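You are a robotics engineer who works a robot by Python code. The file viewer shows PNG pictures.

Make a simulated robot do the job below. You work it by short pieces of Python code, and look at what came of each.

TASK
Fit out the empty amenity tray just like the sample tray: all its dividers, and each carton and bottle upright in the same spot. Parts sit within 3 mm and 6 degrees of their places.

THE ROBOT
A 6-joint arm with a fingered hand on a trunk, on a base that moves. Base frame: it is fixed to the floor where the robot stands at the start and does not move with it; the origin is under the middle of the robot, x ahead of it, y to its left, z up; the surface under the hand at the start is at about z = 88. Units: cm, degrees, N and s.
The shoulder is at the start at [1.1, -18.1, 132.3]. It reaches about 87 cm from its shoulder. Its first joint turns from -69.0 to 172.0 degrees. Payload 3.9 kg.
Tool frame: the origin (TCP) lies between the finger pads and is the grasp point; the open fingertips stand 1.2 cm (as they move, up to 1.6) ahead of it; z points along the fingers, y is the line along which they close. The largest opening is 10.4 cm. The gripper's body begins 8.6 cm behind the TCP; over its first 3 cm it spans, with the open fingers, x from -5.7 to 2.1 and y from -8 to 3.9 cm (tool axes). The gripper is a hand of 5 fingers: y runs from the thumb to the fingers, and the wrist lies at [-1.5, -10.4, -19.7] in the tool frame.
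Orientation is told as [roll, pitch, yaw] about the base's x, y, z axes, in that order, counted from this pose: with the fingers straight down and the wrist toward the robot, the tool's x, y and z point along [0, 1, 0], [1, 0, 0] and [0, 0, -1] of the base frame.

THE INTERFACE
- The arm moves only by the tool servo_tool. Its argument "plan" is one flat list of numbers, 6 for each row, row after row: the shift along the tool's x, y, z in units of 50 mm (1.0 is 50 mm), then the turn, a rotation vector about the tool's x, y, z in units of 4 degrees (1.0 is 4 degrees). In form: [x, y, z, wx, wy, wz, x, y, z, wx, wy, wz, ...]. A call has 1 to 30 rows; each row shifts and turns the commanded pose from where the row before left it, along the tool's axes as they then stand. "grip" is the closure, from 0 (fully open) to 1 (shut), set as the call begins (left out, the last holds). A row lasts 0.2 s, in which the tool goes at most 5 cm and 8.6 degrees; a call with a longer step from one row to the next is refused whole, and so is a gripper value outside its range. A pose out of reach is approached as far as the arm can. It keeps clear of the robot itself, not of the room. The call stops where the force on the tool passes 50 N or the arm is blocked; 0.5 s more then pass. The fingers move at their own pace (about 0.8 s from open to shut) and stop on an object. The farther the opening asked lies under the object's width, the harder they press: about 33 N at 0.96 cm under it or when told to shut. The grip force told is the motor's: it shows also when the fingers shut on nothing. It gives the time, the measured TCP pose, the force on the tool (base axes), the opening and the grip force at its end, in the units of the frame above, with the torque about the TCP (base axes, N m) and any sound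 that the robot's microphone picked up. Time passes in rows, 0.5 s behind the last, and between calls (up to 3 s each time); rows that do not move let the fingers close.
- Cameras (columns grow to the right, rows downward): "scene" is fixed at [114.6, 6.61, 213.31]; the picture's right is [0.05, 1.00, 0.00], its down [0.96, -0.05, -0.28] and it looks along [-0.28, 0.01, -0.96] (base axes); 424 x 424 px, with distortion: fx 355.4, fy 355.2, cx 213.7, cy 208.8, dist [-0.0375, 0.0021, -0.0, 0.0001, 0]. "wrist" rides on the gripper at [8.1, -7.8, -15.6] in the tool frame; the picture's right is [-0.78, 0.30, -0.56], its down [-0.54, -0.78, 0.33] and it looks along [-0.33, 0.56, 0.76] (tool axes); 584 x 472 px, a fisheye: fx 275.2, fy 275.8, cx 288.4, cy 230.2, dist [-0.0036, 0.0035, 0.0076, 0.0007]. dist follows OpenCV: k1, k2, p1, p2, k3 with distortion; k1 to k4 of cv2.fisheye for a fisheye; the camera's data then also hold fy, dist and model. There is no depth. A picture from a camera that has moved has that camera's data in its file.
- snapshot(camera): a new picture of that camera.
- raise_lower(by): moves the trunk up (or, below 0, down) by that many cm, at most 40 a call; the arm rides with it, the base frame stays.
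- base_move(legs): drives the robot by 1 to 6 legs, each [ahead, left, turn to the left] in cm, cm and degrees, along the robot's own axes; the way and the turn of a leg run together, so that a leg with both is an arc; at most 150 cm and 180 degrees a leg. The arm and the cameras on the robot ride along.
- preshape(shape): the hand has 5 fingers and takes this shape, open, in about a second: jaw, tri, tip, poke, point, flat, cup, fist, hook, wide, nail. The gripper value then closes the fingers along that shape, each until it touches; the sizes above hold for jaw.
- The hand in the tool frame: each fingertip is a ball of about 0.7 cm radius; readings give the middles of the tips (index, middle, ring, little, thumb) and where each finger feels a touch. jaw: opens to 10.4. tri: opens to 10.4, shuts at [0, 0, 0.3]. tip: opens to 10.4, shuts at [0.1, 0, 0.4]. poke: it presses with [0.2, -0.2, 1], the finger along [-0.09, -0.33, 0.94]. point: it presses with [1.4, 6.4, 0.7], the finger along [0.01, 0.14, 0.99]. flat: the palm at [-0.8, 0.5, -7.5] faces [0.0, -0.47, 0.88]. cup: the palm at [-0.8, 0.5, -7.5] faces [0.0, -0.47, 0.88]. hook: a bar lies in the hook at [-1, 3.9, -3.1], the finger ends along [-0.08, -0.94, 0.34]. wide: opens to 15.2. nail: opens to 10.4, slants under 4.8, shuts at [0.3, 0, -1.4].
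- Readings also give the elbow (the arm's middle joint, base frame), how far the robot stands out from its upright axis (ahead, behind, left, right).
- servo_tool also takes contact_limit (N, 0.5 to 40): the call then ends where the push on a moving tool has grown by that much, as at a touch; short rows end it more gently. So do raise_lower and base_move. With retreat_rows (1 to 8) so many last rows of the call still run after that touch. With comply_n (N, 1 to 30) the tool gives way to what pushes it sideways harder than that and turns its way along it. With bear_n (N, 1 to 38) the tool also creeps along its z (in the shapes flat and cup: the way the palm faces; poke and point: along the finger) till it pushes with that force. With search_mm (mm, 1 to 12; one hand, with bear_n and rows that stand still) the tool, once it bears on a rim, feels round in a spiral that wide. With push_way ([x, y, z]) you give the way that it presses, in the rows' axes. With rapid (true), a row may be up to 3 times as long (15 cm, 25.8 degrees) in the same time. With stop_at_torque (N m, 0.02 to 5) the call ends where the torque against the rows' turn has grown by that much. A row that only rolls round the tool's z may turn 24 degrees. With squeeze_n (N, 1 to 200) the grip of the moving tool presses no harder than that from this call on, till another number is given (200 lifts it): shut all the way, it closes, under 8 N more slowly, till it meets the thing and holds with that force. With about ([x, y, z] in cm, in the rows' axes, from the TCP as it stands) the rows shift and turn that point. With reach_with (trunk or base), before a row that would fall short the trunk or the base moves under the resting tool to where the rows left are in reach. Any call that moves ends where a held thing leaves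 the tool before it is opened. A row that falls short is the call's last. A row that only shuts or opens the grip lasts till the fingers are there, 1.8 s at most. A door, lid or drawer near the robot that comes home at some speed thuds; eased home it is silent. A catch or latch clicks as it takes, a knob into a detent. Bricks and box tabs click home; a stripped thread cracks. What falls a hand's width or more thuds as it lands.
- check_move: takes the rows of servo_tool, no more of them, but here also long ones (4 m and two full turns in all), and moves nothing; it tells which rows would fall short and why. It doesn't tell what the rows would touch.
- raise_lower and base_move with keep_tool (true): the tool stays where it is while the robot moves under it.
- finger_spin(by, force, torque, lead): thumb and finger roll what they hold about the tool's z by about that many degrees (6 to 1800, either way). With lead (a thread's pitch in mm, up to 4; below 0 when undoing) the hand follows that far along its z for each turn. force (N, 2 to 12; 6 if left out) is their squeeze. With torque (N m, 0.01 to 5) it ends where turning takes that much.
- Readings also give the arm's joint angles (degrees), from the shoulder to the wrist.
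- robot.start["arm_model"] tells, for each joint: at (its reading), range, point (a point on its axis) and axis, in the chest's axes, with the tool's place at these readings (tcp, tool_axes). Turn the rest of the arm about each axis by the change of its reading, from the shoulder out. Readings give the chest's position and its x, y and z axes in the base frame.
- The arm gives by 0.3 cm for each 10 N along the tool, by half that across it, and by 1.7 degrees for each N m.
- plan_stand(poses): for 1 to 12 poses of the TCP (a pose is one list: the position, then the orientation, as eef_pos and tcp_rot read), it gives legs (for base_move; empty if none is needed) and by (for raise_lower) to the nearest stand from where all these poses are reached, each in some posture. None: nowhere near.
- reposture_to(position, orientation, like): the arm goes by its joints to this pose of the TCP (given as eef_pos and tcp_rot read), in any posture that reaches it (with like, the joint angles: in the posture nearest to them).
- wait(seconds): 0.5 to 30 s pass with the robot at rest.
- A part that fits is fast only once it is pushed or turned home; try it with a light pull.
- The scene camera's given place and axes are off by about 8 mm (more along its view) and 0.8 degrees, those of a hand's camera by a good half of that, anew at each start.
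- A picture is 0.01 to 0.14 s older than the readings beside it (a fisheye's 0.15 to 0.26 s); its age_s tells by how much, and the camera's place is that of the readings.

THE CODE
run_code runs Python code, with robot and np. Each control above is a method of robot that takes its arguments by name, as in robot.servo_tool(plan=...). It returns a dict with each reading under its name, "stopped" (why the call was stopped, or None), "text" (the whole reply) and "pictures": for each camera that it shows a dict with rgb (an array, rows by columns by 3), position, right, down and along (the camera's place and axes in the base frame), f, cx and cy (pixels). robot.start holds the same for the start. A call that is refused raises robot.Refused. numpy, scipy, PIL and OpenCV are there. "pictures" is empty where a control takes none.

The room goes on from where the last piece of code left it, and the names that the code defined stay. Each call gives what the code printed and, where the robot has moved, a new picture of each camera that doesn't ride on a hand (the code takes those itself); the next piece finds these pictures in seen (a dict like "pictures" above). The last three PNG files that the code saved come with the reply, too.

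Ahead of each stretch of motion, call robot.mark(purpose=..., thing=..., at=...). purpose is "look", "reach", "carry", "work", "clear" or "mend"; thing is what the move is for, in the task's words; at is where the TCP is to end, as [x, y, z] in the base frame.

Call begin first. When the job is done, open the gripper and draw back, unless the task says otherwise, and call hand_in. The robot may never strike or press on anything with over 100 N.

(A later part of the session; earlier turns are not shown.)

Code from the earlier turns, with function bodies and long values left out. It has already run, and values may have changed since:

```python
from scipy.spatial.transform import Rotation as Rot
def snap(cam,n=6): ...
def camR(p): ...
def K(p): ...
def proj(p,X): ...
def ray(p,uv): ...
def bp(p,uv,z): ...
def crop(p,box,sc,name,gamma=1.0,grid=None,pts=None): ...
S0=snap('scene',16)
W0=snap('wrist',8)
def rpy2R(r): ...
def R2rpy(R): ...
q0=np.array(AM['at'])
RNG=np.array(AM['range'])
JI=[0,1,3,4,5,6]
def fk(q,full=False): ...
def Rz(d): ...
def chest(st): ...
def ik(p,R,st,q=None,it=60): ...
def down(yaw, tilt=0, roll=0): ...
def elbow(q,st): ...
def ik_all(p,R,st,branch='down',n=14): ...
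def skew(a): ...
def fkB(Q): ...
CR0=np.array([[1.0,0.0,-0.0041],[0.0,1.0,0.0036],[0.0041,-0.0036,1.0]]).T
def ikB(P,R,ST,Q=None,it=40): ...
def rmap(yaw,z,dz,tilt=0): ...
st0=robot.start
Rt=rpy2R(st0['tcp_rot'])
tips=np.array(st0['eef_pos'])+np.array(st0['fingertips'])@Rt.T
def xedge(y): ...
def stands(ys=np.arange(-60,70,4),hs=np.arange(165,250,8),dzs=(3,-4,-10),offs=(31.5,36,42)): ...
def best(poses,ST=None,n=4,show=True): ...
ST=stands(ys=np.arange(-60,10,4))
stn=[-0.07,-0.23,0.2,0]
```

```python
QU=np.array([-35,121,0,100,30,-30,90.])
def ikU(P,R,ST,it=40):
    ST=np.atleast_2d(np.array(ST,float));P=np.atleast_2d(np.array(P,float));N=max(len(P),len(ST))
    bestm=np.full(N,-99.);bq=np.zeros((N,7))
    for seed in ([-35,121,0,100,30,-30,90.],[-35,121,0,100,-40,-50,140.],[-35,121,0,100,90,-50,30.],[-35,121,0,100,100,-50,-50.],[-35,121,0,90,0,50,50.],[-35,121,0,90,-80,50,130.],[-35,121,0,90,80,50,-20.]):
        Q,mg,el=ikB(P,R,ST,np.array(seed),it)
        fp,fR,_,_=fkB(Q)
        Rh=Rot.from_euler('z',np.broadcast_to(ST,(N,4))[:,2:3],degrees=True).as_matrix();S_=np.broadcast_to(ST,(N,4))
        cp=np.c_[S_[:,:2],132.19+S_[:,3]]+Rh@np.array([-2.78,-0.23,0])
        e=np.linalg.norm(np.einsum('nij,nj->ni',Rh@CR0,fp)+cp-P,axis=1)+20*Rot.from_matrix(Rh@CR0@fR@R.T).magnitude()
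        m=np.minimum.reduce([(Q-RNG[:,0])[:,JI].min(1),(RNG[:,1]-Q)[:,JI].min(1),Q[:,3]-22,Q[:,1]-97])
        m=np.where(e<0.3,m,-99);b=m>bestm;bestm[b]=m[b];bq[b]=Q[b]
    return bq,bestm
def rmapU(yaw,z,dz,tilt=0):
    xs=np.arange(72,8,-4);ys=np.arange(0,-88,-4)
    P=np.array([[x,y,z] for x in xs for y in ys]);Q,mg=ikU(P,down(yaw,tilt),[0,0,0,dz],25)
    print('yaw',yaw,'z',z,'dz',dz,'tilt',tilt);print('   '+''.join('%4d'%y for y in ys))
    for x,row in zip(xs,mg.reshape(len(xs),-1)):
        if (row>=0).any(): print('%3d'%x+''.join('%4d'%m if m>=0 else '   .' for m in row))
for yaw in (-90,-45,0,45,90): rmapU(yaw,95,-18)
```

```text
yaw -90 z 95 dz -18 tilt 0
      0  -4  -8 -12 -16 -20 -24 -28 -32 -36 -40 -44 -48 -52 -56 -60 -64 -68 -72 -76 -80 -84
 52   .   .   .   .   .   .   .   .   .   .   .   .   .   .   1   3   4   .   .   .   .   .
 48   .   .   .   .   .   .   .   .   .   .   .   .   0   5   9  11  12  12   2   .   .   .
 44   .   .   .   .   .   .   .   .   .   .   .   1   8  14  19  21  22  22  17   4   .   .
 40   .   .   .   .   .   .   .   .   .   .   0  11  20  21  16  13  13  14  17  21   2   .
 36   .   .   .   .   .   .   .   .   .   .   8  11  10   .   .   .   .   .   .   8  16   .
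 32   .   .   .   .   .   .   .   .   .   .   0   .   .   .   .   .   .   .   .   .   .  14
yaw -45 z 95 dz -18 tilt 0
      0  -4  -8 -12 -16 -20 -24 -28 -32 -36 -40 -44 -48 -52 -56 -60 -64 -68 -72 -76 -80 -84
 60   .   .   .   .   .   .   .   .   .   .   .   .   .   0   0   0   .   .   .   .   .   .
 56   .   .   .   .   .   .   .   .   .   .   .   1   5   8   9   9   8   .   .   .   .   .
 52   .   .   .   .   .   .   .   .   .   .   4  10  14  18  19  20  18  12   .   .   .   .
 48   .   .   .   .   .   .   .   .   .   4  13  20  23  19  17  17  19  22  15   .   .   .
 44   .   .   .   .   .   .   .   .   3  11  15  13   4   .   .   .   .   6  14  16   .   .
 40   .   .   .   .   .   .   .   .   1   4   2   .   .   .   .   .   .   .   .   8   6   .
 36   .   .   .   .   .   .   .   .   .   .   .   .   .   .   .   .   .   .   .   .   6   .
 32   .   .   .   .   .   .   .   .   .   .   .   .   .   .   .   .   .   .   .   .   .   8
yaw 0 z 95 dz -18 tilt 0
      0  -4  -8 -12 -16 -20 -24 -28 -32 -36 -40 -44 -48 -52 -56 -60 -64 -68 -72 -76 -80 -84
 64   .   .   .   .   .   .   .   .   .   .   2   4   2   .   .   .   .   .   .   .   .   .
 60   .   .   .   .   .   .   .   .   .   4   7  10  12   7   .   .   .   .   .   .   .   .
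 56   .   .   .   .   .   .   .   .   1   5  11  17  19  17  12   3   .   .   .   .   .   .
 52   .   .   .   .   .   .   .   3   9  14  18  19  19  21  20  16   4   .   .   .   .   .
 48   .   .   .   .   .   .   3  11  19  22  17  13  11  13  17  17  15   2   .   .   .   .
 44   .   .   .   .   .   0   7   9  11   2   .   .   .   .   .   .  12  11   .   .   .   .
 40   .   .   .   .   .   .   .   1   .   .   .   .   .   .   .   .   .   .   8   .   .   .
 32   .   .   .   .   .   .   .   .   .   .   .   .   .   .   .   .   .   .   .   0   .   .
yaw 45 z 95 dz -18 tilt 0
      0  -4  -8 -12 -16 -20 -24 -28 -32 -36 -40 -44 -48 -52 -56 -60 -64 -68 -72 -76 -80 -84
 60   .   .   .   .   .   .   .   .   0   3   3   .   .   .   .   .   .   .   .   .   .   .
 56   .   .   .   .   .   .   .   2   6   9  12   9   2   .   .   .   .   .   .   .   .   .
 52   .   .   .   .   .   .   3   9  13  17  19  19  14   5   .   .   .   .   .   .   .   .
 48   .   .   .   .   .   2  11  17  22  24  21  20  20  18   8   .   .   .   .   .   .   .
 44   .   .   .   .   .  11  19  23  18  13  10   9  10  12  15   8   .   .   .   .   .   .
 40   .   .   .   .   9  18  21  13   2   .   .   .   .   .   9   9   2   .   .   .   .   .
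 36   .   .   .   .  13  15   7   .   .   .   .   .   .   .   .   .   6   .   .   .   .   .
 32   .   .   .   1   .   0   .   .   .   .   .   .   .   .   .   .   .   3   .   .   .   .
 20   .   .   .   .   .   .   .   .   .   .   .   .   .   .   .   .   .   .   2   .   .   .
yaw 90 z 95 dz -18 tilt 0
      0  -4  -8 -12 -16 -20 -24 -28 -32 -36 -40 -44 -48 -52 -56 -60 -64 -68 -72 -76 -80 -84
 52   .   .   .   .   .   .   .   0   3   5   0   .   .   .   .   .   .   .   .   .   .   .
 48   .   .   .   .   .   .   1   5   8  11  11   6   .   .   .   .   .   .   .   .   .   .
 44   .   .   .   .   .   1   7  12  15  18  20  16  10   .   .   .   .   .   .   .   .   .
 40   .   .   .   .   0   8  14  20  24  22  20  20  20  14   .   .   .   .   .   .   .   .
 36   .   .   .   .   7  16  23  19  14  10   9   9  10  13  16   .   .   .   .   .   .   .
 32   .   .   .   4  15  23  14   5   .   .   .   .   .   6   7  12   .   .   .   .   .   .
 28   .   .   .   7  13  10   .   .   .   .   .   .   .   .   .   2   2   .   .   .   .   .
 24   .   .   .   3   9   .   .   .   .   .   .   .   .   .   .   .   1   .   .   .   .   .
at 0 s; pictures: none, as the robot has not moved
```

```python
xs=np.arange(72,24,-4);ys=np.arange(12,-80,-4)
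for yaw in (-120,-90,-60,60,90): rmap(yaw,103,3)
rmap(-90,92,3);rmap(80,92,3)
```

```text
yaw -120 z 103 dz 3 tilt 0
     12   8   4   0  -4  -8 -12 -16 -20 -24 -28 -32 -36 -40 -44 -48 -52 -56 -60 -64 -68 -72 -76
 56   .   .   .   .   .   .   .   .   .   .   .   1   3   7   7   .   .   .   .   .   .   .   .
 52   .   .   .   .   .   .   .   .   .   .   .   .   .   .   2   6  12   2   .   .   .   .   .
 48   .   .   .   .   .   .   .   .   .   .   .   .   .   .   .   0   4   9  15   .   .   .   .
 44   .   .   .   .   .   .   .   .   .   .   .   .   .   .   .   .   .   2   8  16   3   .   .
 40   .   .   .   .   .   .   .   .   .   .   .   .   .   .   .   .   .   .   2   8  17   6   .
 36   .   .   .   .   .   .   .   .   .   .   .   .   .   .   .   .   .   .   .   4  11  19   3
 32   .   .   .   .   .   .   .   .   .   .   .   .   .   .   .   .   .   .   .   3   9  15  23
 28   .   .   .   .   .   .   .   .   .   .   .   .   .   .   .   .   .   .   .   .   .   9  16
yaw -90 z 103 dz 3 tilt 0
     12   8   4   0  -4  -8 -12 -16 -20 -24 -28 -32 -36 -40 -44 -48 -52 -56 -60 -64 -68 -72 -76
 64   .   .   .   .   .   .   .   .   .   1   2   2   .   .   .   .   .   .   .   .   .   .   .
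 60   .   .   .   .   .   .   2   5   9  13  14  16  18  21  18  10   .   .   .   .   .   .   .
 56   .   .   .   .   .   .   .   3   7   9   9  10  12  14  17  21  25  16   .   .   .   .   .
 52   .   .   .   .   .   .   .   1   5   6   6   6   7   9  11  14  18  23  26  11   .   .   .
 48   .   .   .   .   .   .   .   .   3   4   3   3   3   4   6   9  12  17  22  29  18   .   .
 44   .   .   .   .   .   .   .   .   0   3   1   0   0   0   2   4   8  12  17  23  30  20   .
 40   .   .   .   .   .   .   .   .   .   3   0   .   .   .   .   0   4   9  14  20  26  29  19
 36   .   .   .   .   .   .   .   .   .   2   0   .   .   .   .   .   3  10  17  17  17  20  23
 32   .   .   .   .   .   .   .   .   .   .   1   .   .   .   .   0   .   .   .   .   .   .   9
 28   .   .   .   .   .   .   .   .   .   .   2   .   .   .   .   .   .   .   .   .   .   .   .
yaw -60 z 103 dz 3 tilt 0
     12   8   4   0  -4  -8 -12 -16 -20 -24 -28 -32 -36 -40 -44 -48 -52 -56 -60 -64 -68 -72 -76
 68   .   .   .   .   .   .   .   3   8  11  11  10   6   .   .   .   .   .   .   .   .   .   .
 64   .   .   .   .   .   0   3   6  10  15  19  23  27  27  22  14   0   .   .   .   .   .   .
 60   .   .   .   .   .   .   0   4   9  13  18  23  27  29  32  35  28  18   .   .   .   .   .
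 56   .   .   .   .   .   .   .   2   7  12  18  21  22  23  25  29  33  37  27  11   .   .   .
 52   .   .   .   .   .   .   .   .   4  11  17  17  17  18  21  24  27  32  37  32  17   .   .
 48   .   .   .   .   .   .   .   .   2   9  15  13  13  14  16  20  24  28  33  35  34  18   .
 44   .   .   .   .   .   .   .   .   .   6  13  11  10  11  13  17  23  28  28  26  26  27  15
 40   .   .   .   .   .   .   .   .   .   4  12   8   7   8  12  18  23  15  10  10  13  17  21
 36   .   .   .   .   .   .   .   .   .   0  11   7   5   7  14   .   .   .   .   .   .   .   8
 32   .   .   .   .   .   .   .   .   .   .  10   6   3   8   .   .   .   .   .   .   .   .   .
 28   .   .   .   .   .   .   .   .   .   .   4   3   1   .   .   .   .   .   .   .   .   .   .
yaw 60 z 103 dz 3 tilt 0
     12   8   4   0  -4  -8 -12 -16 -20 -24 -28 -32 -36 -40 -44 -48 -52 -56 -60 -64 -68 -72 -76
 68   .   .   .   .   .   2   0   .   .   .   .   .   .   .   .   .   .   .   .   .   .   .   .
 64   .   1   4   8  12  17  21  24  24  24  17   .   .   .   .   .   .   .   .   .   .   .   .
 60   .   .   2   6  11  16  18  18  17  18  18  19  20   .   .   .   .   .   .   .   .   .   .
 56   .   .   .   3   9  14  13  13  13  14  15  16  16  17  18   .   .   .   .   .   .   .   .
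 52   .   .   .   0   6   9   8   9  11  13  14  16  16  16  16  15   .   .   .   .   .   .   .
 48   .   .   .   .   3   4   5   7   9  13  16  19  20  20  19  17  14   .   .   .   .   .   .
 44   .   .   .   .   .   0   1   5  10  16  21  25  28  26  24  23  18  14   .   .   .   .   .
 40   .   .   .   .   .   .   .   4  13  19  23  22  15  11  10  11  14  18  12   .   .   .   .
 36   .   .   .   .   .   .   .   5   9  12  14   .   .   .   .   .   .   6  13   .   .   .   .
 32   .   .   .   .   .   .   .   0   2   4   .   .   .   .   .   .   .   .   .  11   .   .   .
yaw 90 z 103 dz 3 tilt 0
     12   8   4   0  -4  -8 -12 -16 -20 -24 -28 -32 -36 -40 -44 -48 -52 -56 -60 -64 -68 -72 -76
 60   .   3   6  10  14  12  10   9   9  11   .   .   .   .   .   .   .   .   .   .   .   .   .
 56   .   0   4   8   6   4   3   2   2   2   2   3   4   .   .   .   .   .   .   .   .   .   .
 52   .   .   1   2   0   .   .   .   .   .   .   .   0   0   .   .   .   .   .   .   .   .   .
 48   .   .   .   .   .   .   .   .   .   .   .   .   .   .   .   1   .   .   .   .   .   .   .
 44   .   .   .   .   .   .   .   .   .   .   1   2   2   1   0   .   .   .   .   .   .   .   .
 40   .   .   .   .   .   .   .   .   .   3   7   9  10   8   6   2   .   .   .   .   .   .   .
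 36   .   .   .   .   .   .   .   .   3  11  17  21  18  15  15  11   5   .   .   .   .   .   .
 32   .   .   .   .   .   .   .   .  11  14  15   4   .   .   .   .   5   7   .   .   .   .   .
 28   .   .   .   .   .   .   .   1   4   6   .   .   .   .   .   .   .   .   7   .   .   .   .
yaw -90 z 92 dz 3 tilt 0
     12   8   4   0  -4  -8 -12 -16 -20 -24 -28 -32 -36 -40 -44 -48 -52 -56 -60 -64 -68 -72 -76
 60   .   .   .   .   .   .   .   .   2   6   8   7   4   .   .   .   .   .   .   .   .   .   .
 56   .   .   .   .   .   .   2   5   9  13  17  21  25  25  20  13   2   .   .   .   .   .   .
 52   .   .   .   .   .   .   .   3   7  12  16  20  21  23  26  30  26  17   0   .   .   .   .
 48   .   .   .   .   .   .   .   1   5  10  16  17  18  19  21  24  28  33  25  11   .   .   .
 44   .   .   .   .   .   .   .   .   3   9  15  14  15  16  18  20  24  28  33  31  16   .   .
 40   .   .   .   .   .   .   .   .   1   7  14  13  12  13  15  17  21  25  30  35  33  16   .
 36   .   .   .   .   .   .   .   .   .   5  12  12  11  11  12  15  19  23  28  33  32  32  13
 32   .   .   .   .   .   .   .   .   .   2  11  12  10  10  11  14  19  24  27  25  24  25  27
 28   .   .   .   .   .   .   .   .   .   0   9  12  10   9  11  15  22  20  13  11  12  16  19
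yaw 80 z 92 dz 3 tilt 0
     12   8   4   0  -4  -8 -12 -16 -20 -24 -28 -32 -36 -40 -44 -48 -52 -56 -60 -64 -68 -72 -76
 60   .   .   3  11  14  18  17  14   4   .   .   .   .   .   .   .   .   .   .   .   .   .   .
 56   .   1   5   9  13  18  21  20  20  20  20   7   .   .   .   .   .   .   .   .   .   .   .
 52   .   .   2   7  12  17  16  15  15  15  16  16  17   .   .   .   .   .   .   .   .   .   .
 48   .   .   .   4  10  13  12  12  13  14  15  15  15  15  15   .   .   .   .   .   .   .   .
 44   .   .   .   1   8   9   9  11  12  14  16  17  17  16  15  14   .   .   .   .   .   .   .
 40   .   .   .   .   5   7   8  10  13  16  19  21  22  21  19  16  13   .   .   .   .   .   .
 36   .   .   .   .   2   4   6  10  15  21  25  28  29  27  25  22  17  12   .   .   .   .   .
 32   .   .   .   .   .   3   6  12  19  23  27  25  19  16  15  16  19  17   .   .   .   .   .
 28   .   .   .   .   .   2   6  12  14  16  20  11   3   .   0   4   8  13  14   .   .   .   .
at 0 s; pictures: none, as the robot has not moved
```

```python
import pickle
LOG=[];V={};last=robot.start
def keep(r):
    global last
    last=r;LOG.append({k:v for k,v in r.items() if k!='pictures'});return r
def brief(r=None):
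    r=r or last
    print('t',r['clock'],'pos',r['eef_pos'],'rot',r['tcp_rot'],'F',r['contact_force'],'M',r['moment'],'gap',r['finger_gap'],'gf',r['grasp_force'],'q',r['joint angles'],'base',r['robot x, y, heading'],'STOP' if r['stopped'] else '',r['stopped'] or '')
def view(name,n=5):
    p=snap('wrist',n);p['tcp']=np.array(last['eef_pos']);p['R']=rpy2R(last['tcp_rot']);p['tips']=np.array(last['fingertips']);V[name]=p;return p
W0['tcp']=np.array(st0['eef_pos']);W0['R']=rpy2R(st0['tcp_rot']);W0['tips']=np.array(st0['fingertips']);V['w0']=W0
def full(p,name,sc=2,g=0.8,pts=None): crop(p,(0,0,584,472),sc,name,g,20,pts)
robot.mark(purpose='reach',thing='long divider',at=[74,-32,91])
keep(robot.raise_lower(by=3));brief()
Q,mg,el=ikB([58,-24,111],down(60),[-0.07,-0.23,0.2,3]);print(Q,mg)
r=keep(robot.reposture_to(position=[58,-24,111],orientation=[0,0,60],like=Q[0].tolist()));print(r['text'])
view('w1');full(V['w1'],'a.png')
```

```text
t 1.1 pos [47.1, -33.96, 109.41] rot [0.2, 0.0, 0.1] F [0.5, -0.8, 0.8] M [-0.05, 0.02, 0.02] gap 10.34 gf 0.0 q [-36.0, 121.4, 0.0, 121.3, 34.4, -26.3, 91.0] base [-0.07, -0.23, 0.2]  
[[  48.49   15.16    0.     81.13   47.18 -107.36  -45.82]] [7.64]
clock: 7.5
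eef_pos: [57.93, -23.98, 110.96]
tcp_rot: [0.2, 0.2, 59.9]
contact_force: [-0.8, -0.4, 0.2]
moment: [0.02, -0.02, 0.0]
finger_gap: 10.38
grasp_force: 0.0
shape: jaw
fingertips: [[0.59, 5.78, 0.31], [-1.09, 5.86, 0.4], [-2.8, 5.92, 0.07], [-4.29, 5.66, -1.92], [0.05, -5.9, 0.17]]
joint angles: [48.7, 14.5, 0.0, 81.8, 46.6, -108.2, -45.2]
elbow: [26.79, -26.36, 116.12]
trunk travel left (down, up): [-45.5, 0.2]
robot x, y, heading: [-0.07, -0.23, 0.2]
stands out: [65.5, 28.4, 28.4, 38.8]
chest position: [-2.78, -0.32, 135.03]
chest axes: [[1.0, 0.0, -0.0018], [0.0, 1.0, 0.0025], [0.0018, -0.0025, 1.0]]
at 8 s; pictures: scene, a.png
```

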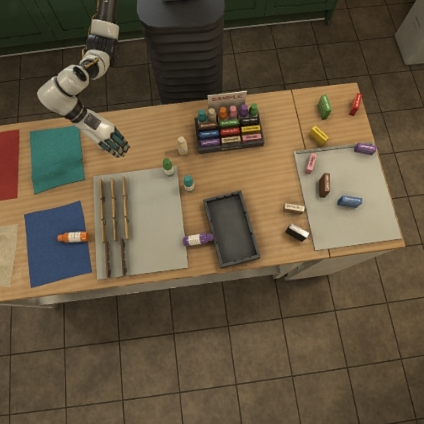

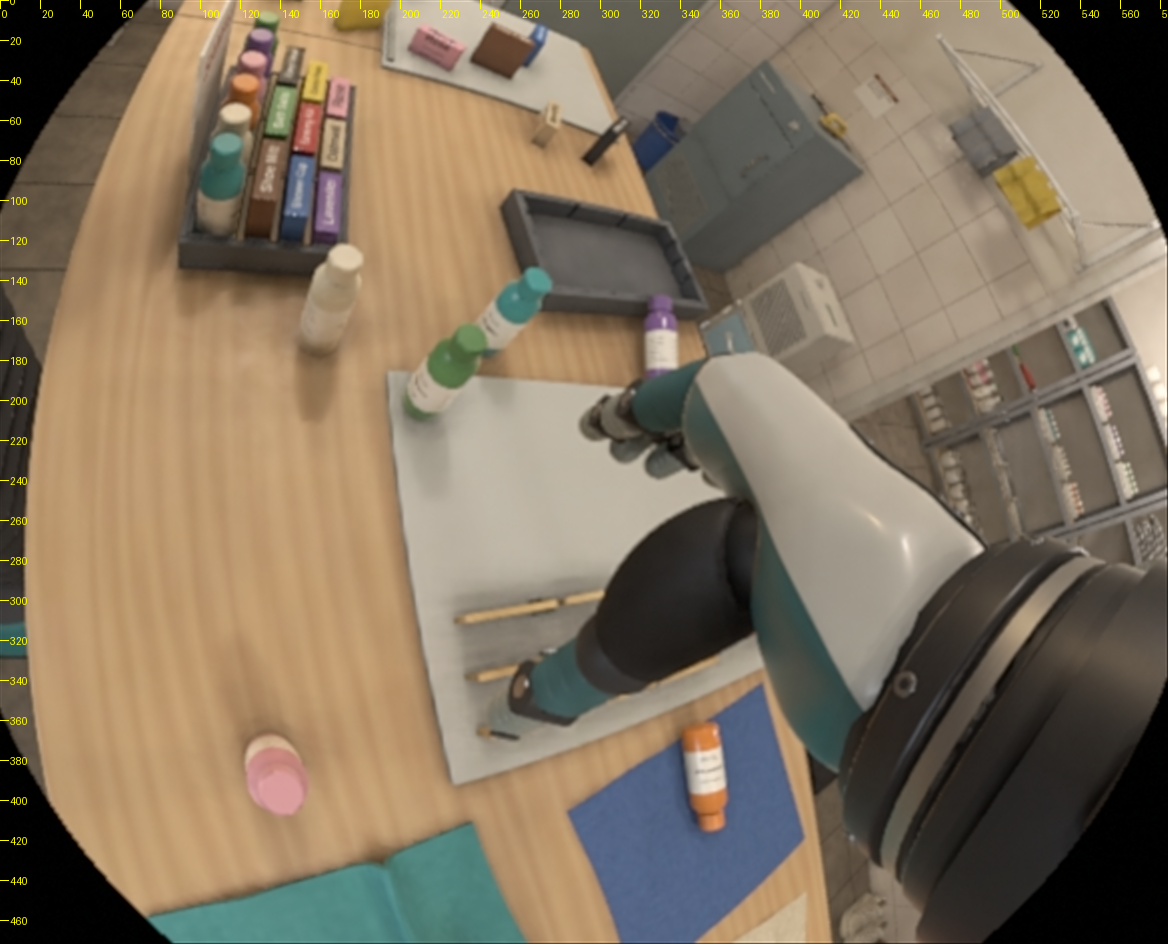

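```python
p=V['w1']
print('floor',bp(p,[(323,88),(345,131),(366,131),(318,80),(350,160),(310,50)],0))
def tri(obs):
    A=np.zeros((3,3));b=np.zeros(3)
    for p,uv in obs:
        r=ray(p,uv)[0];M=np.eye(3)-np.outer(r,r);A+=M;b+=M@p['position']
    X=np.linalg.solve(A,b);return X,[np.round(proj(p,X)[0]-uv,1).tolist() for p,uv in obs]
crop(p,(70,0,200,145),8,'a.png',0.7,10)
crop(p,(190,0,450,200),5,'b.png',0.7,10)
```

```text
floor [[209.92 185.04   0.  ]
 [223.48 131.34   0.  ]
 [260.93 146.24   0.  ]
 [205.96 195.83   0.  ]
 [218.28  96.45   0.  ]
 [209.28 256.22   0.  ]]
at 8 s; pictures: a.png, b.png
```

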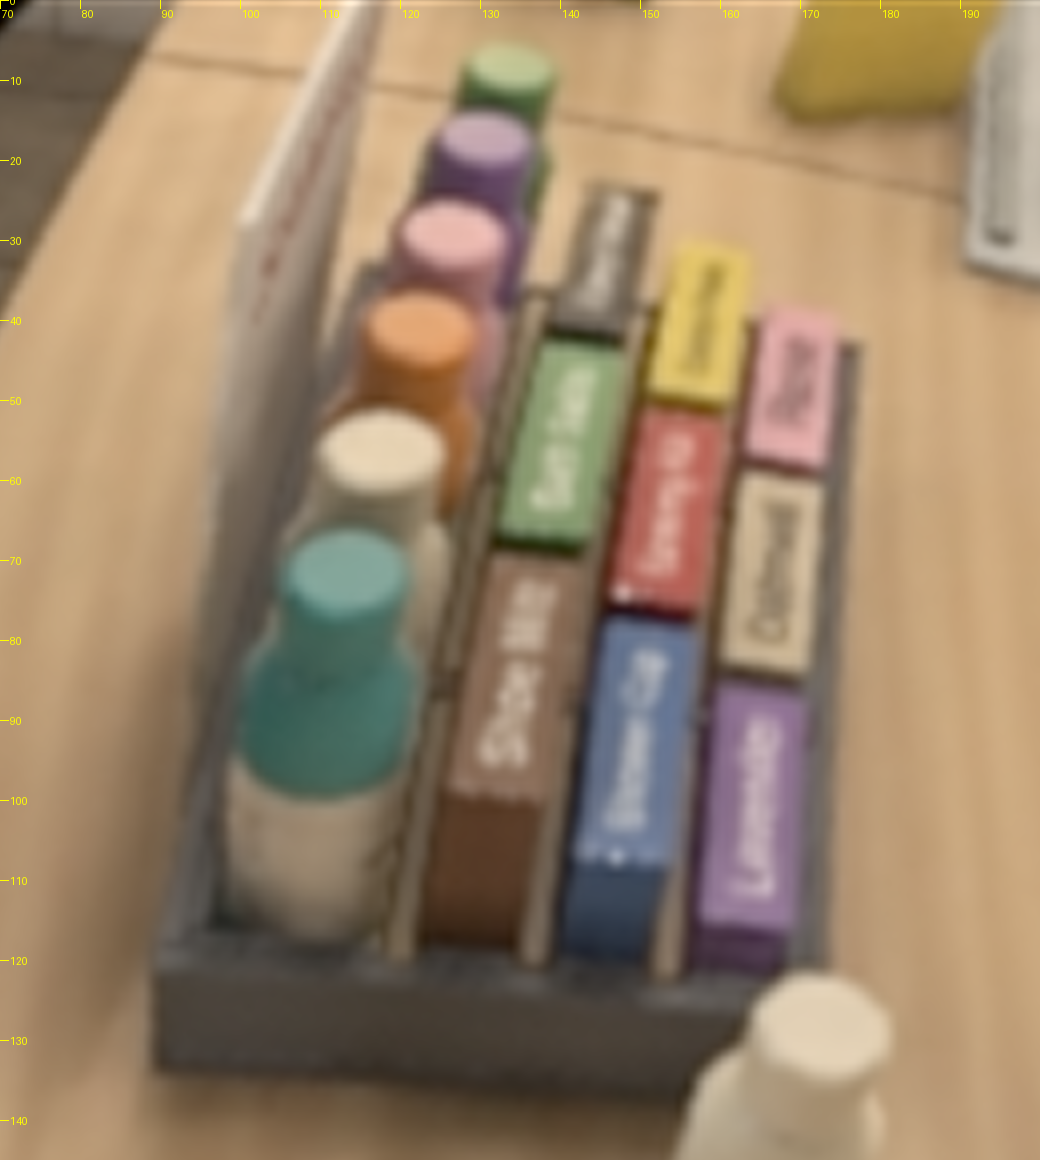

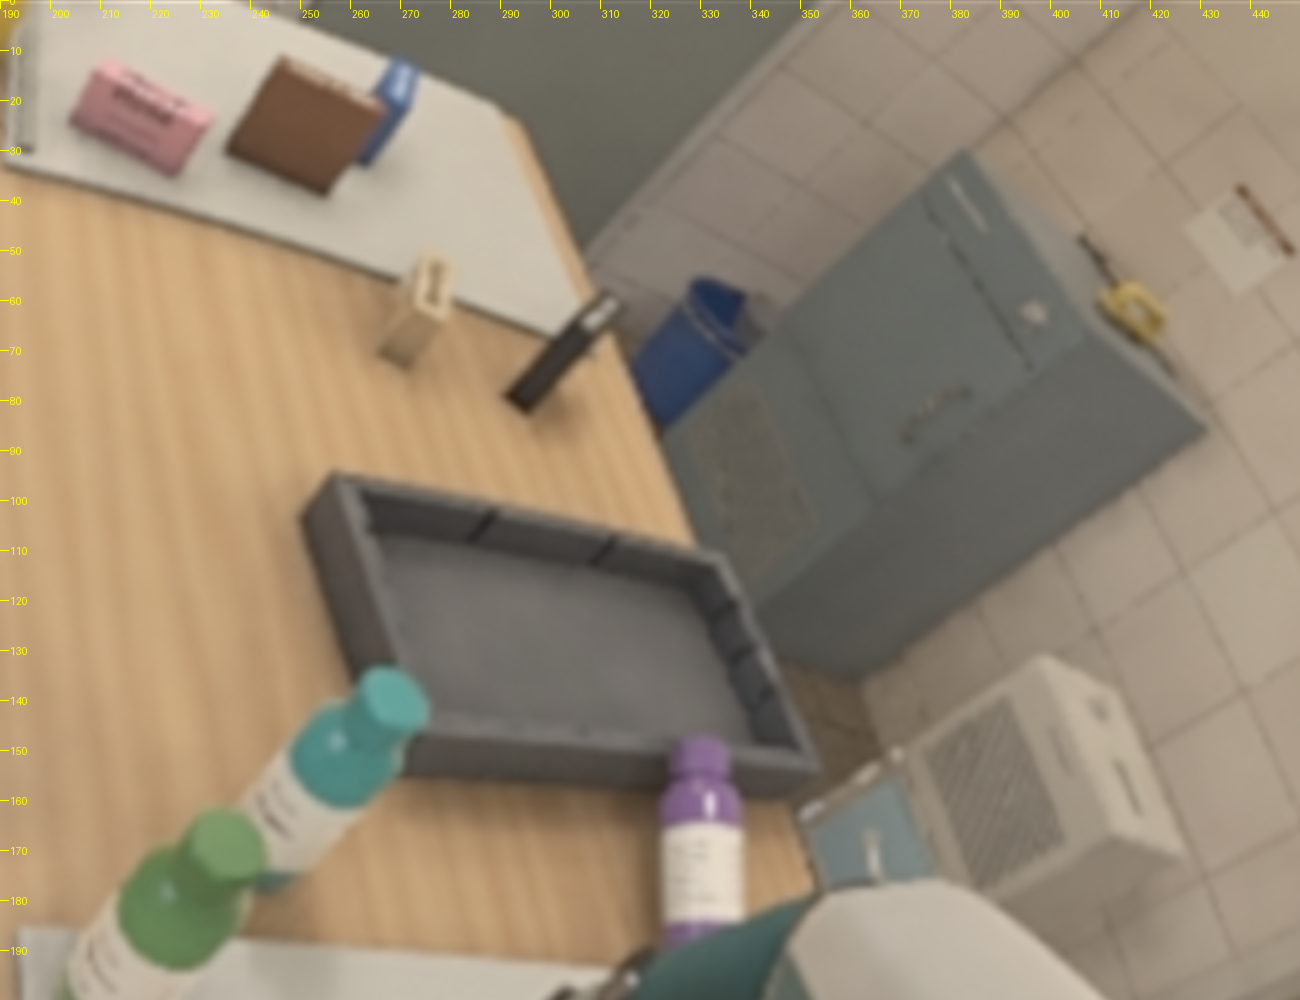

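```python
X,res=tri([(V['w1'],(100+4,27)),(S0,(206.5,95-6.5))]);print(X,res)
if X[2]<107:
    keep(robot.base_move(legs=[[-5.5,21,1.5]]));brief();view('w2')
    keep(robot.base_move(legs=[[-5.5,23,1.5]]));brief();view('w3')
    keep(robot.base_move(legs=[[-3.5,23,1.5]]));brief();view('w4')
    full(V['w2'],'a.png');full(V['w3'],'b.png');full(V['w4'],'c.png')
```

```text
[ 38.81   7.84 104.78] [[-1.0, -1.1], [-0.1, 0.6]]
t 10.0 pos [52.86, -1.47, 110.85] rot [0.1, 0.2, 61.5] F [0.2, -0.3, -0.8] M [-0.03, 0.04, 0.02] gap 10.38 gf 0.0 q [48.6, 14.5, 0.0, 81.6, 46.5, -108.1, -45.3] base [-5.58, 20.53, 1.5]  
t 12.6 pos [46.93, 22.71, 110.88] rot [0.1, 0.2, 63.0] F [0.3, -0.4, -0.4] M [0.01, -0.01, -0.01] gap 10.38 gf 0.0 q [48.6, 14.5, 0.0, 81.6, 46.5, -108.1, -45.3] base [-11.68, 43.91, 3.2]  
t 15.1 pos [42.48, 46.75, 110.9] rot [0.0, 0.3, 64.4] F [1.0, -0.5, 0.3] M [-0.02, -0.04, 0.01] gap 10.38 gf 0.1 q [48.6, 14.5, 0.0, 81.6, 46.6, -108.1, -45.3] base [-16.81, 66.05, 4.6]
at 15 s; pictures: scene, a.png, b.png, c.png
```

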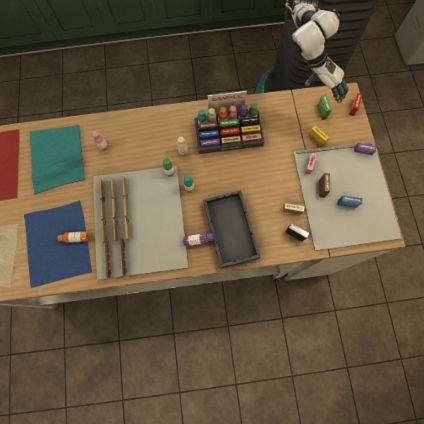

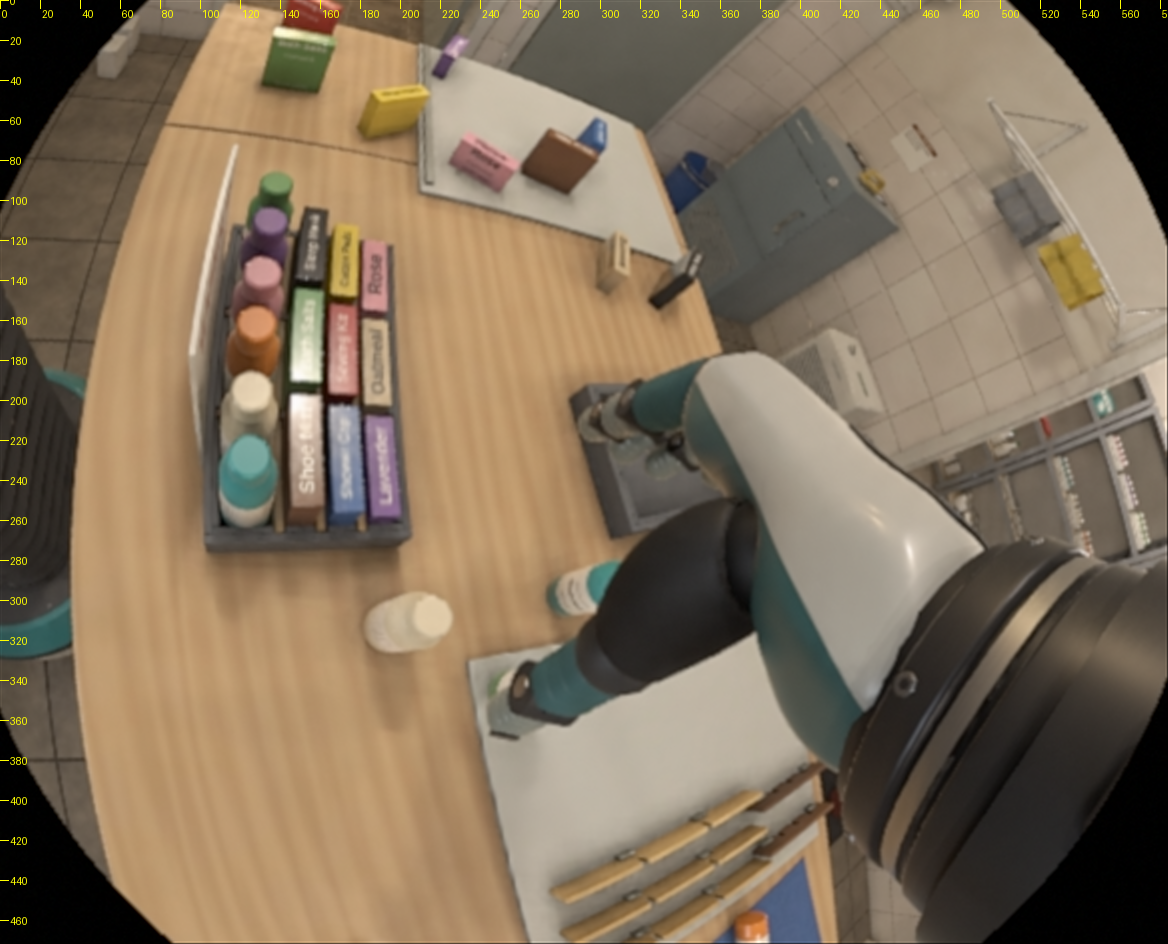

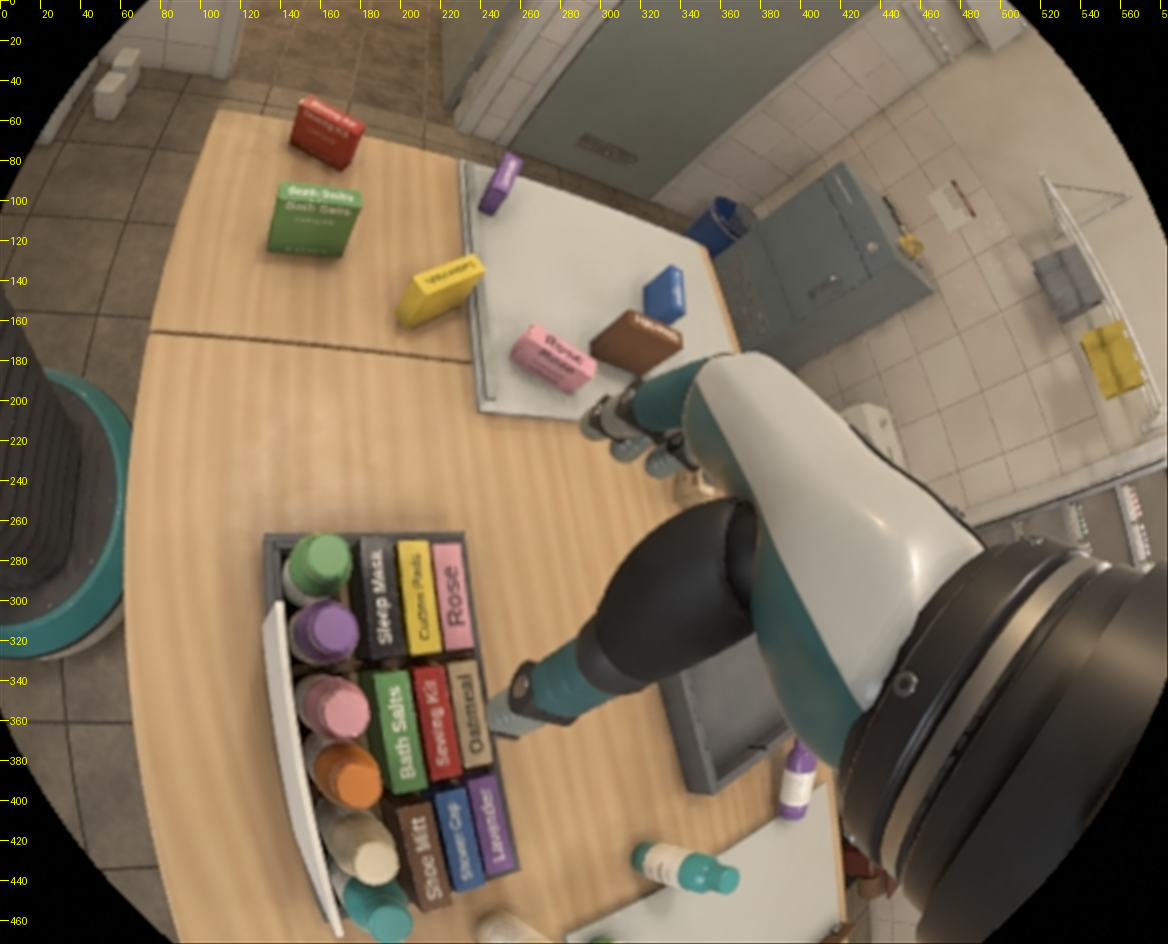

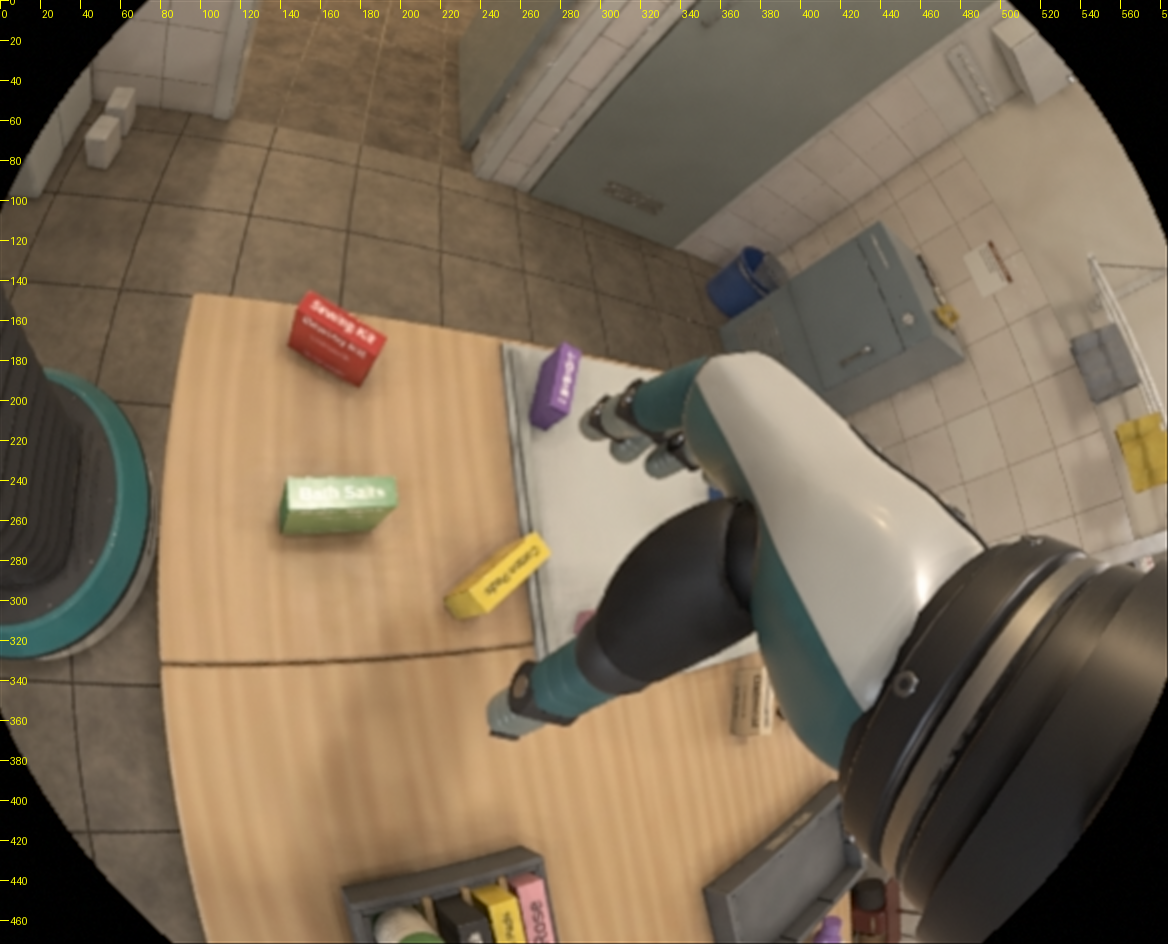

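```python
print('wall',bp(V['w4'],[(238,89),(338,124),(108,59),(358,155)],0))
keep(robot.base_move(legs=[[0,66,-90]]));brief();view('w5')
full(V['w5'],'a.png')
```

```text
wall [[ 84.41 208.4    0.  ]
 [186.13 218.45  -0.  ]
 [-12.63 200.57   0.  ]
 [205.04 189.13  -0.  ]]
t 19.1 pos [2.24, 51.64, 110.99] rot [0.0, 0.3, -25.4] F [-0.4, 0.1, 0.3] M [-0.01, 0.02, 0.0] gap 10.38 gf 0.0 q [48.7, 14.7, 0.0, 81.4, 46.8, -108.0, -45.4] base [21.48, 111.29, -85.5]
at 19 s; pictures: scene, a.png
```

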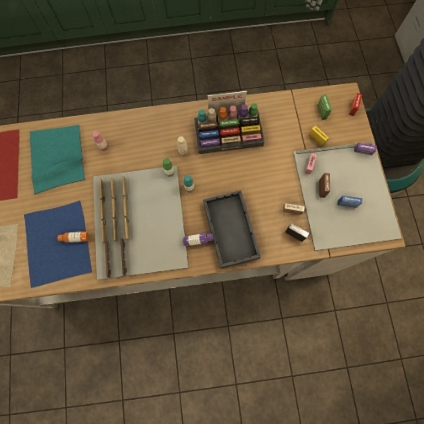

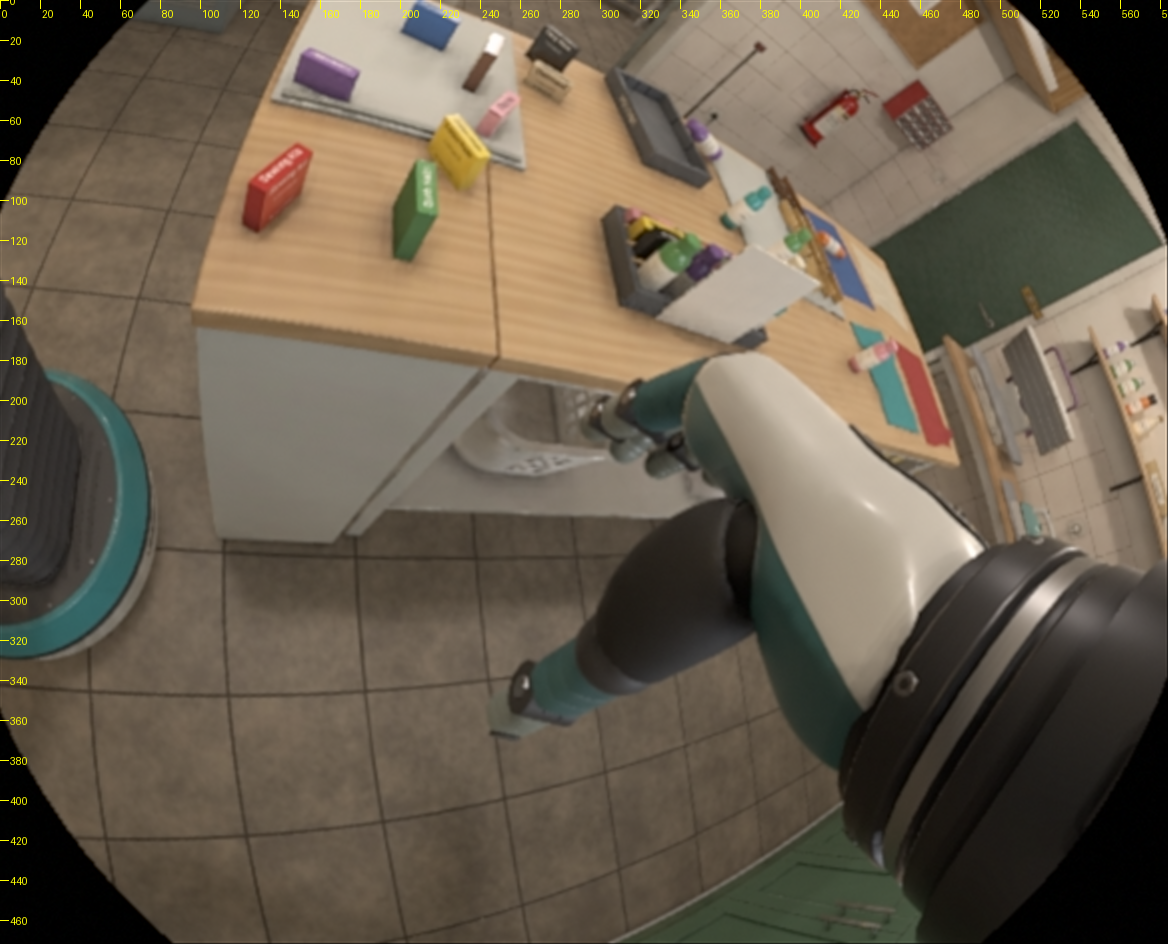

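```python
keep(robot.base_move(legs=[[0,36,0]]));brief();view('w6')
keep(robot.base_move(legs=[[0,34,0]]));brief();view('w7')
keep(robot.base_move(legs=[[0,64,-90],[0,18,0]]));brief();view('w8')
full(V['w6'],'a.png');full(V['w7'],'b.png');full(V['w8'],'c.png')
```

```text
t 22.1 pos [37.92, 54.42, 110.97] rot [0.0, 0.3, -25.4] F [0.1, 0.3, -0.3] M [0.02, 0.0, 0.04] gap 10.38 gf 0.2 q [48.6, 14.5, 0.0, 81.6, 46.6, -108.1, -45.3] base [57.34, 114.28, -85.3]  
t 24.9 pos [71.35, 57.27, 110.97] rot [0.0, 0.3, -25.4] F [0.5, 0.3, -0.6] M [0.06, 0.05, -0.02] gap 10.38 gf 0.0 q [48.6, 14.4, 0.0, 81.7, 46.5, -108.2, -45.3] base [90.37, 117.24, -85.4]  
t 30.9 pos [75.6, 81.22, 110.97] rot [0.1, 0.2, -116.1] F [0.2, 0.5, 0.0] M [0.02, -0.02, 0.02] gap 10.38 gf 0.1 q [48.6, 14.4, 0.0, 81.8, 46.5, -108.2, -45.2] base [135.33, 61.66, -175.9]
at 31 s; pictures: scene, a.png, b.png, c.png
```

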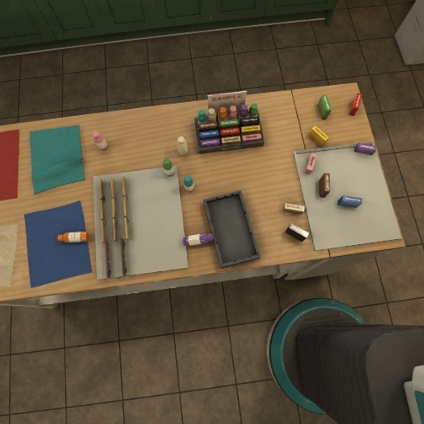

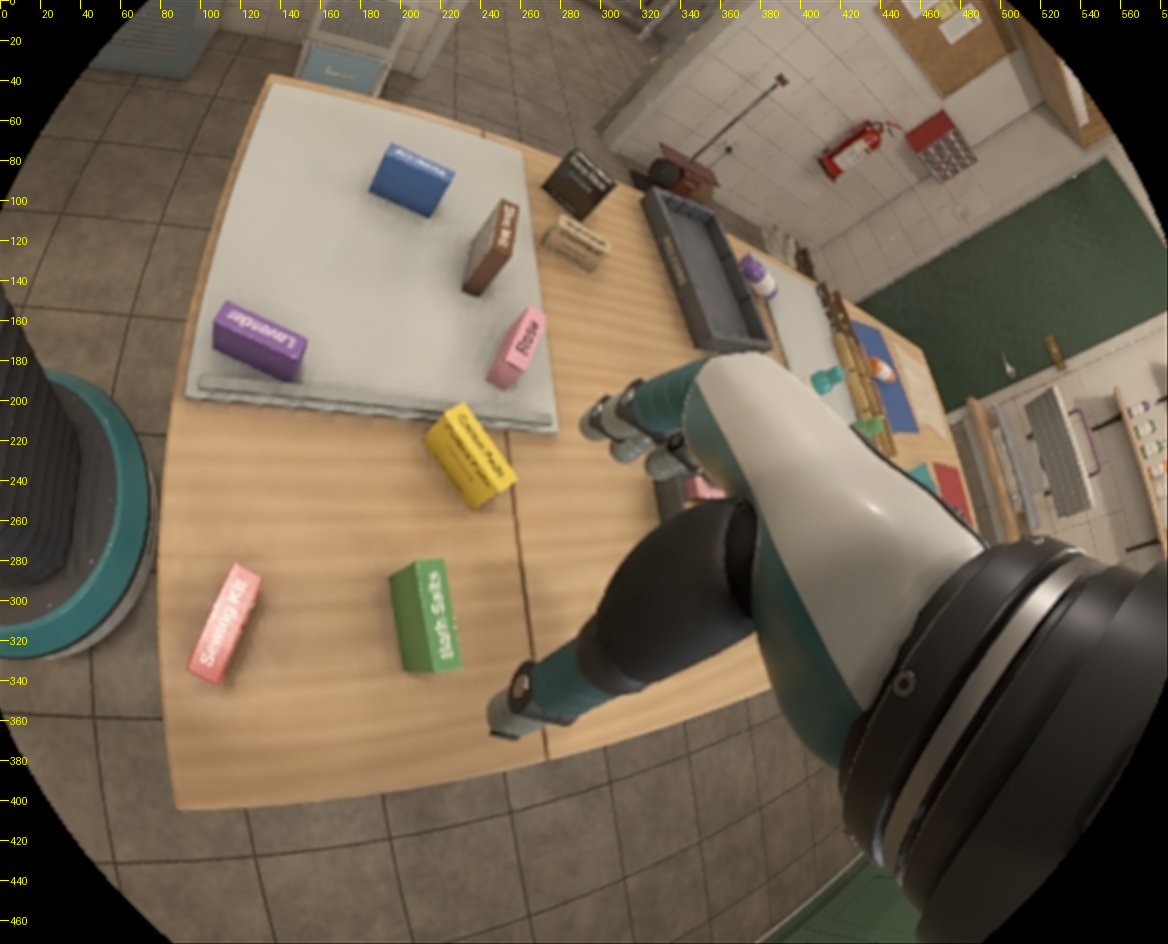

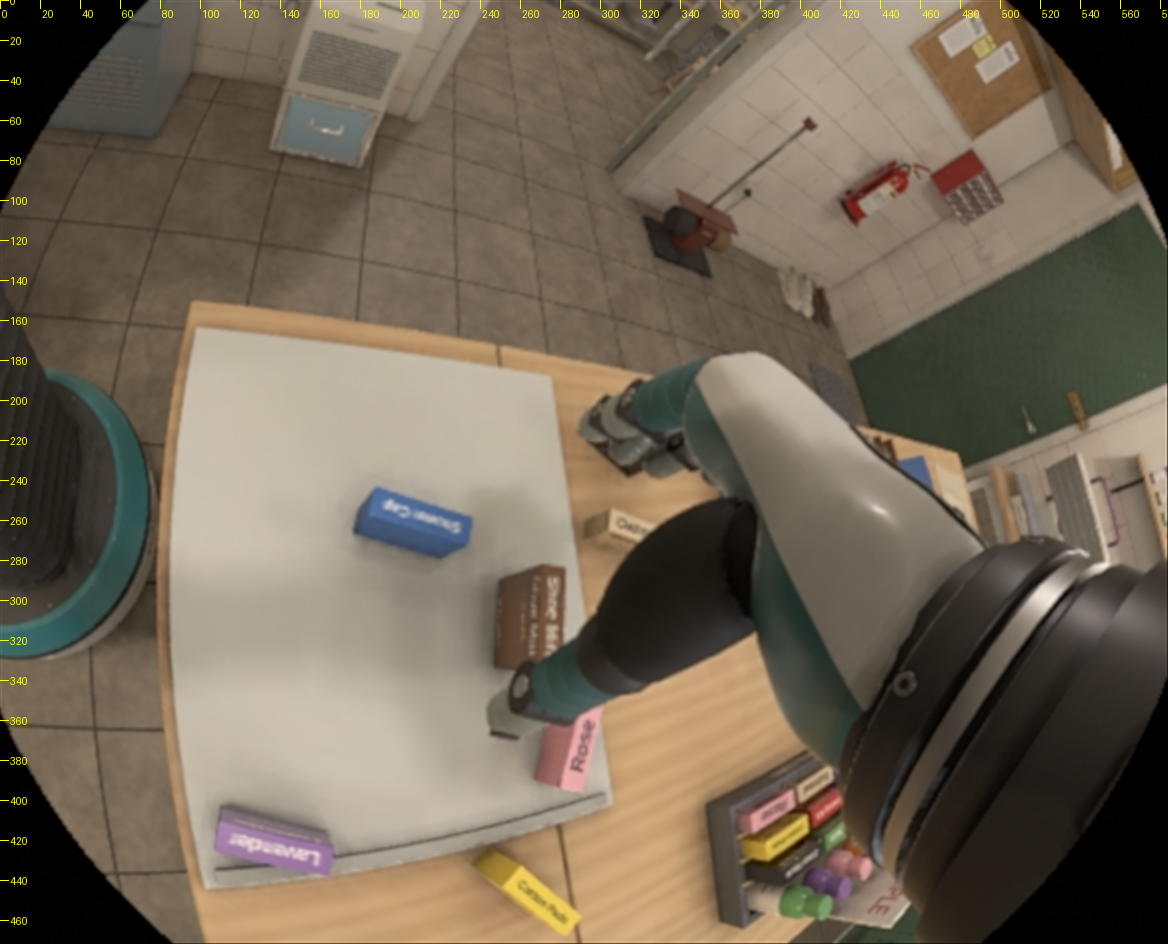

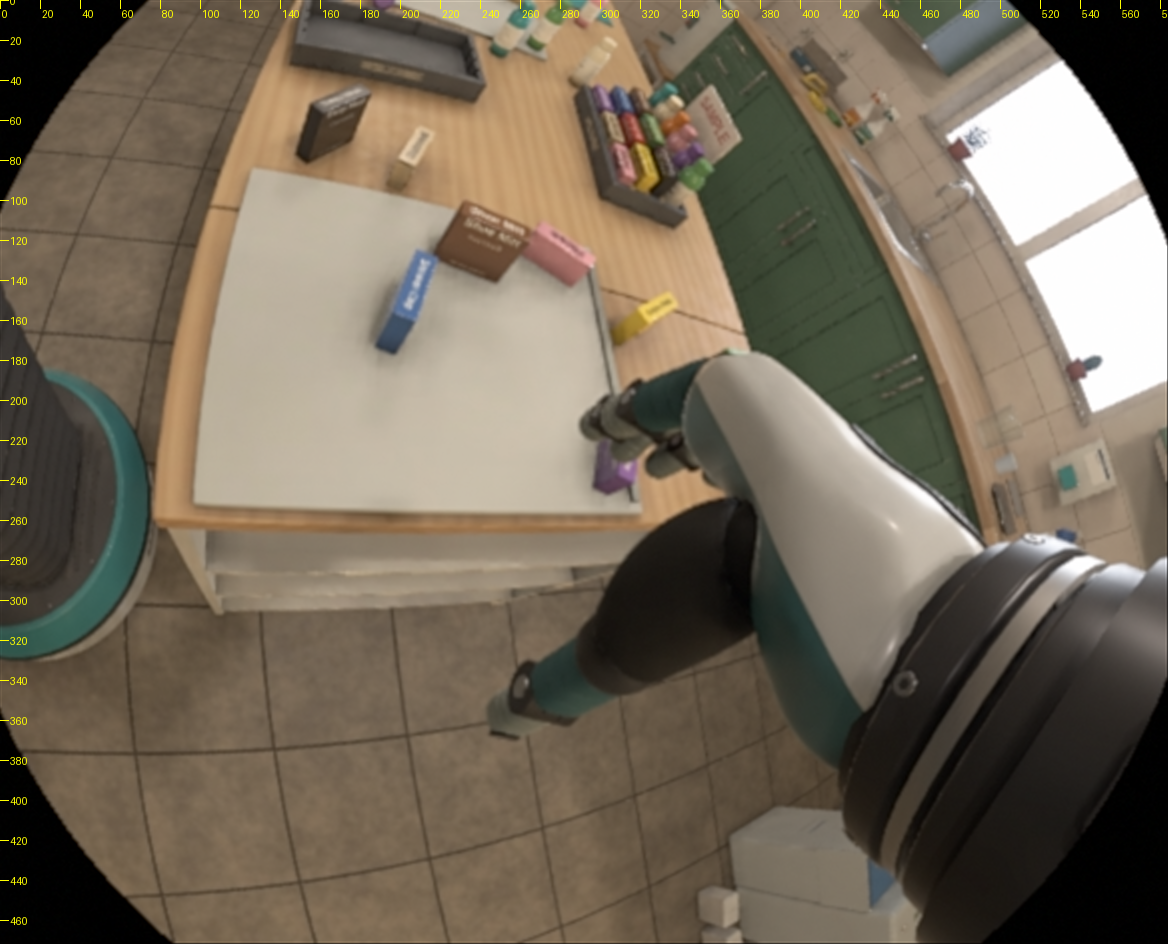

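```python
def bnow(): return np.array(last['robot x, y, heading'])
def stnow(): return np.r_[bnow(),last['chest position'][2]-132.19]
def legto(a,b):
    th=(b[2]-a[2]+180)%360-180; d=(Rz(-a[2])@np.r_[np.array(b[:2],float)-a[:2],0])[:2]
    t=np.radians(th)
    if abs(t)>1e-4:
        Vm=np.array([[np.sin(t),-(1-np.cos(t))],[1-np.cos(t),np.sin(t)]])/t; d=np.linalg.solve(Vm,d)
    return [float(d[0]),float(d[1]),float(th)]
def drive(*sts,**kw):
    a=bnow();legs=[]
    for b in sts:
        b=np.array(b,float);legs.append(legto(a,b));a=b[:3]
    r=keep(robot.base_move(legs=legs,**kw));brief();return r
drive([137,28,189]);view('w9')
drive([137.5,2,193]);view('w10')
drive([134.5,-21,197]);view('w11')
full(V['w9'],'a.png');full(V['w10'],'b.png');full(V['w11'],'c.png')
```

```text
t 33.6 pos [75.78, 42.17, 111.05] rot [0.1, 0.2, -111.1] F [0.2, -0.8, -0.1] M [-0.02, -0.02, 0.02] gap 10.38 gf 0.0 q [48.6, 14.3, 0.0, 81.8, 46.4, -108.2, -45.2] base [136.72, 27.98, -171.0]  
t 36.0 pos [75.75, 11.8, 110.97] rot [0.1, 0.2, -107.2] F [0.7, 0.0, 0.6] M [0.03, 0.02, 0.05] gap 10.38 gf 0.0 q [48.6, 14.1, 0.0, 81.9, 46.3, -108.3, -45.1] base [137.83, 1.6, -167.0]  
t 38.2 pos [71.91, -15.02, 111.09] rot [0.1, 0.3, -103.1] F [0.3, 0.1, 0.3] M [0.06, 0.06, 0.0] gap 10.38 gf 0.0 q [48.6, 14.0, 0.0, 82.0, 46.2, -108.3, -45.0] base [134.17, -20.66, -162.8]
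at 38 s; pictures: scene, a.png, b.png, c.png
```

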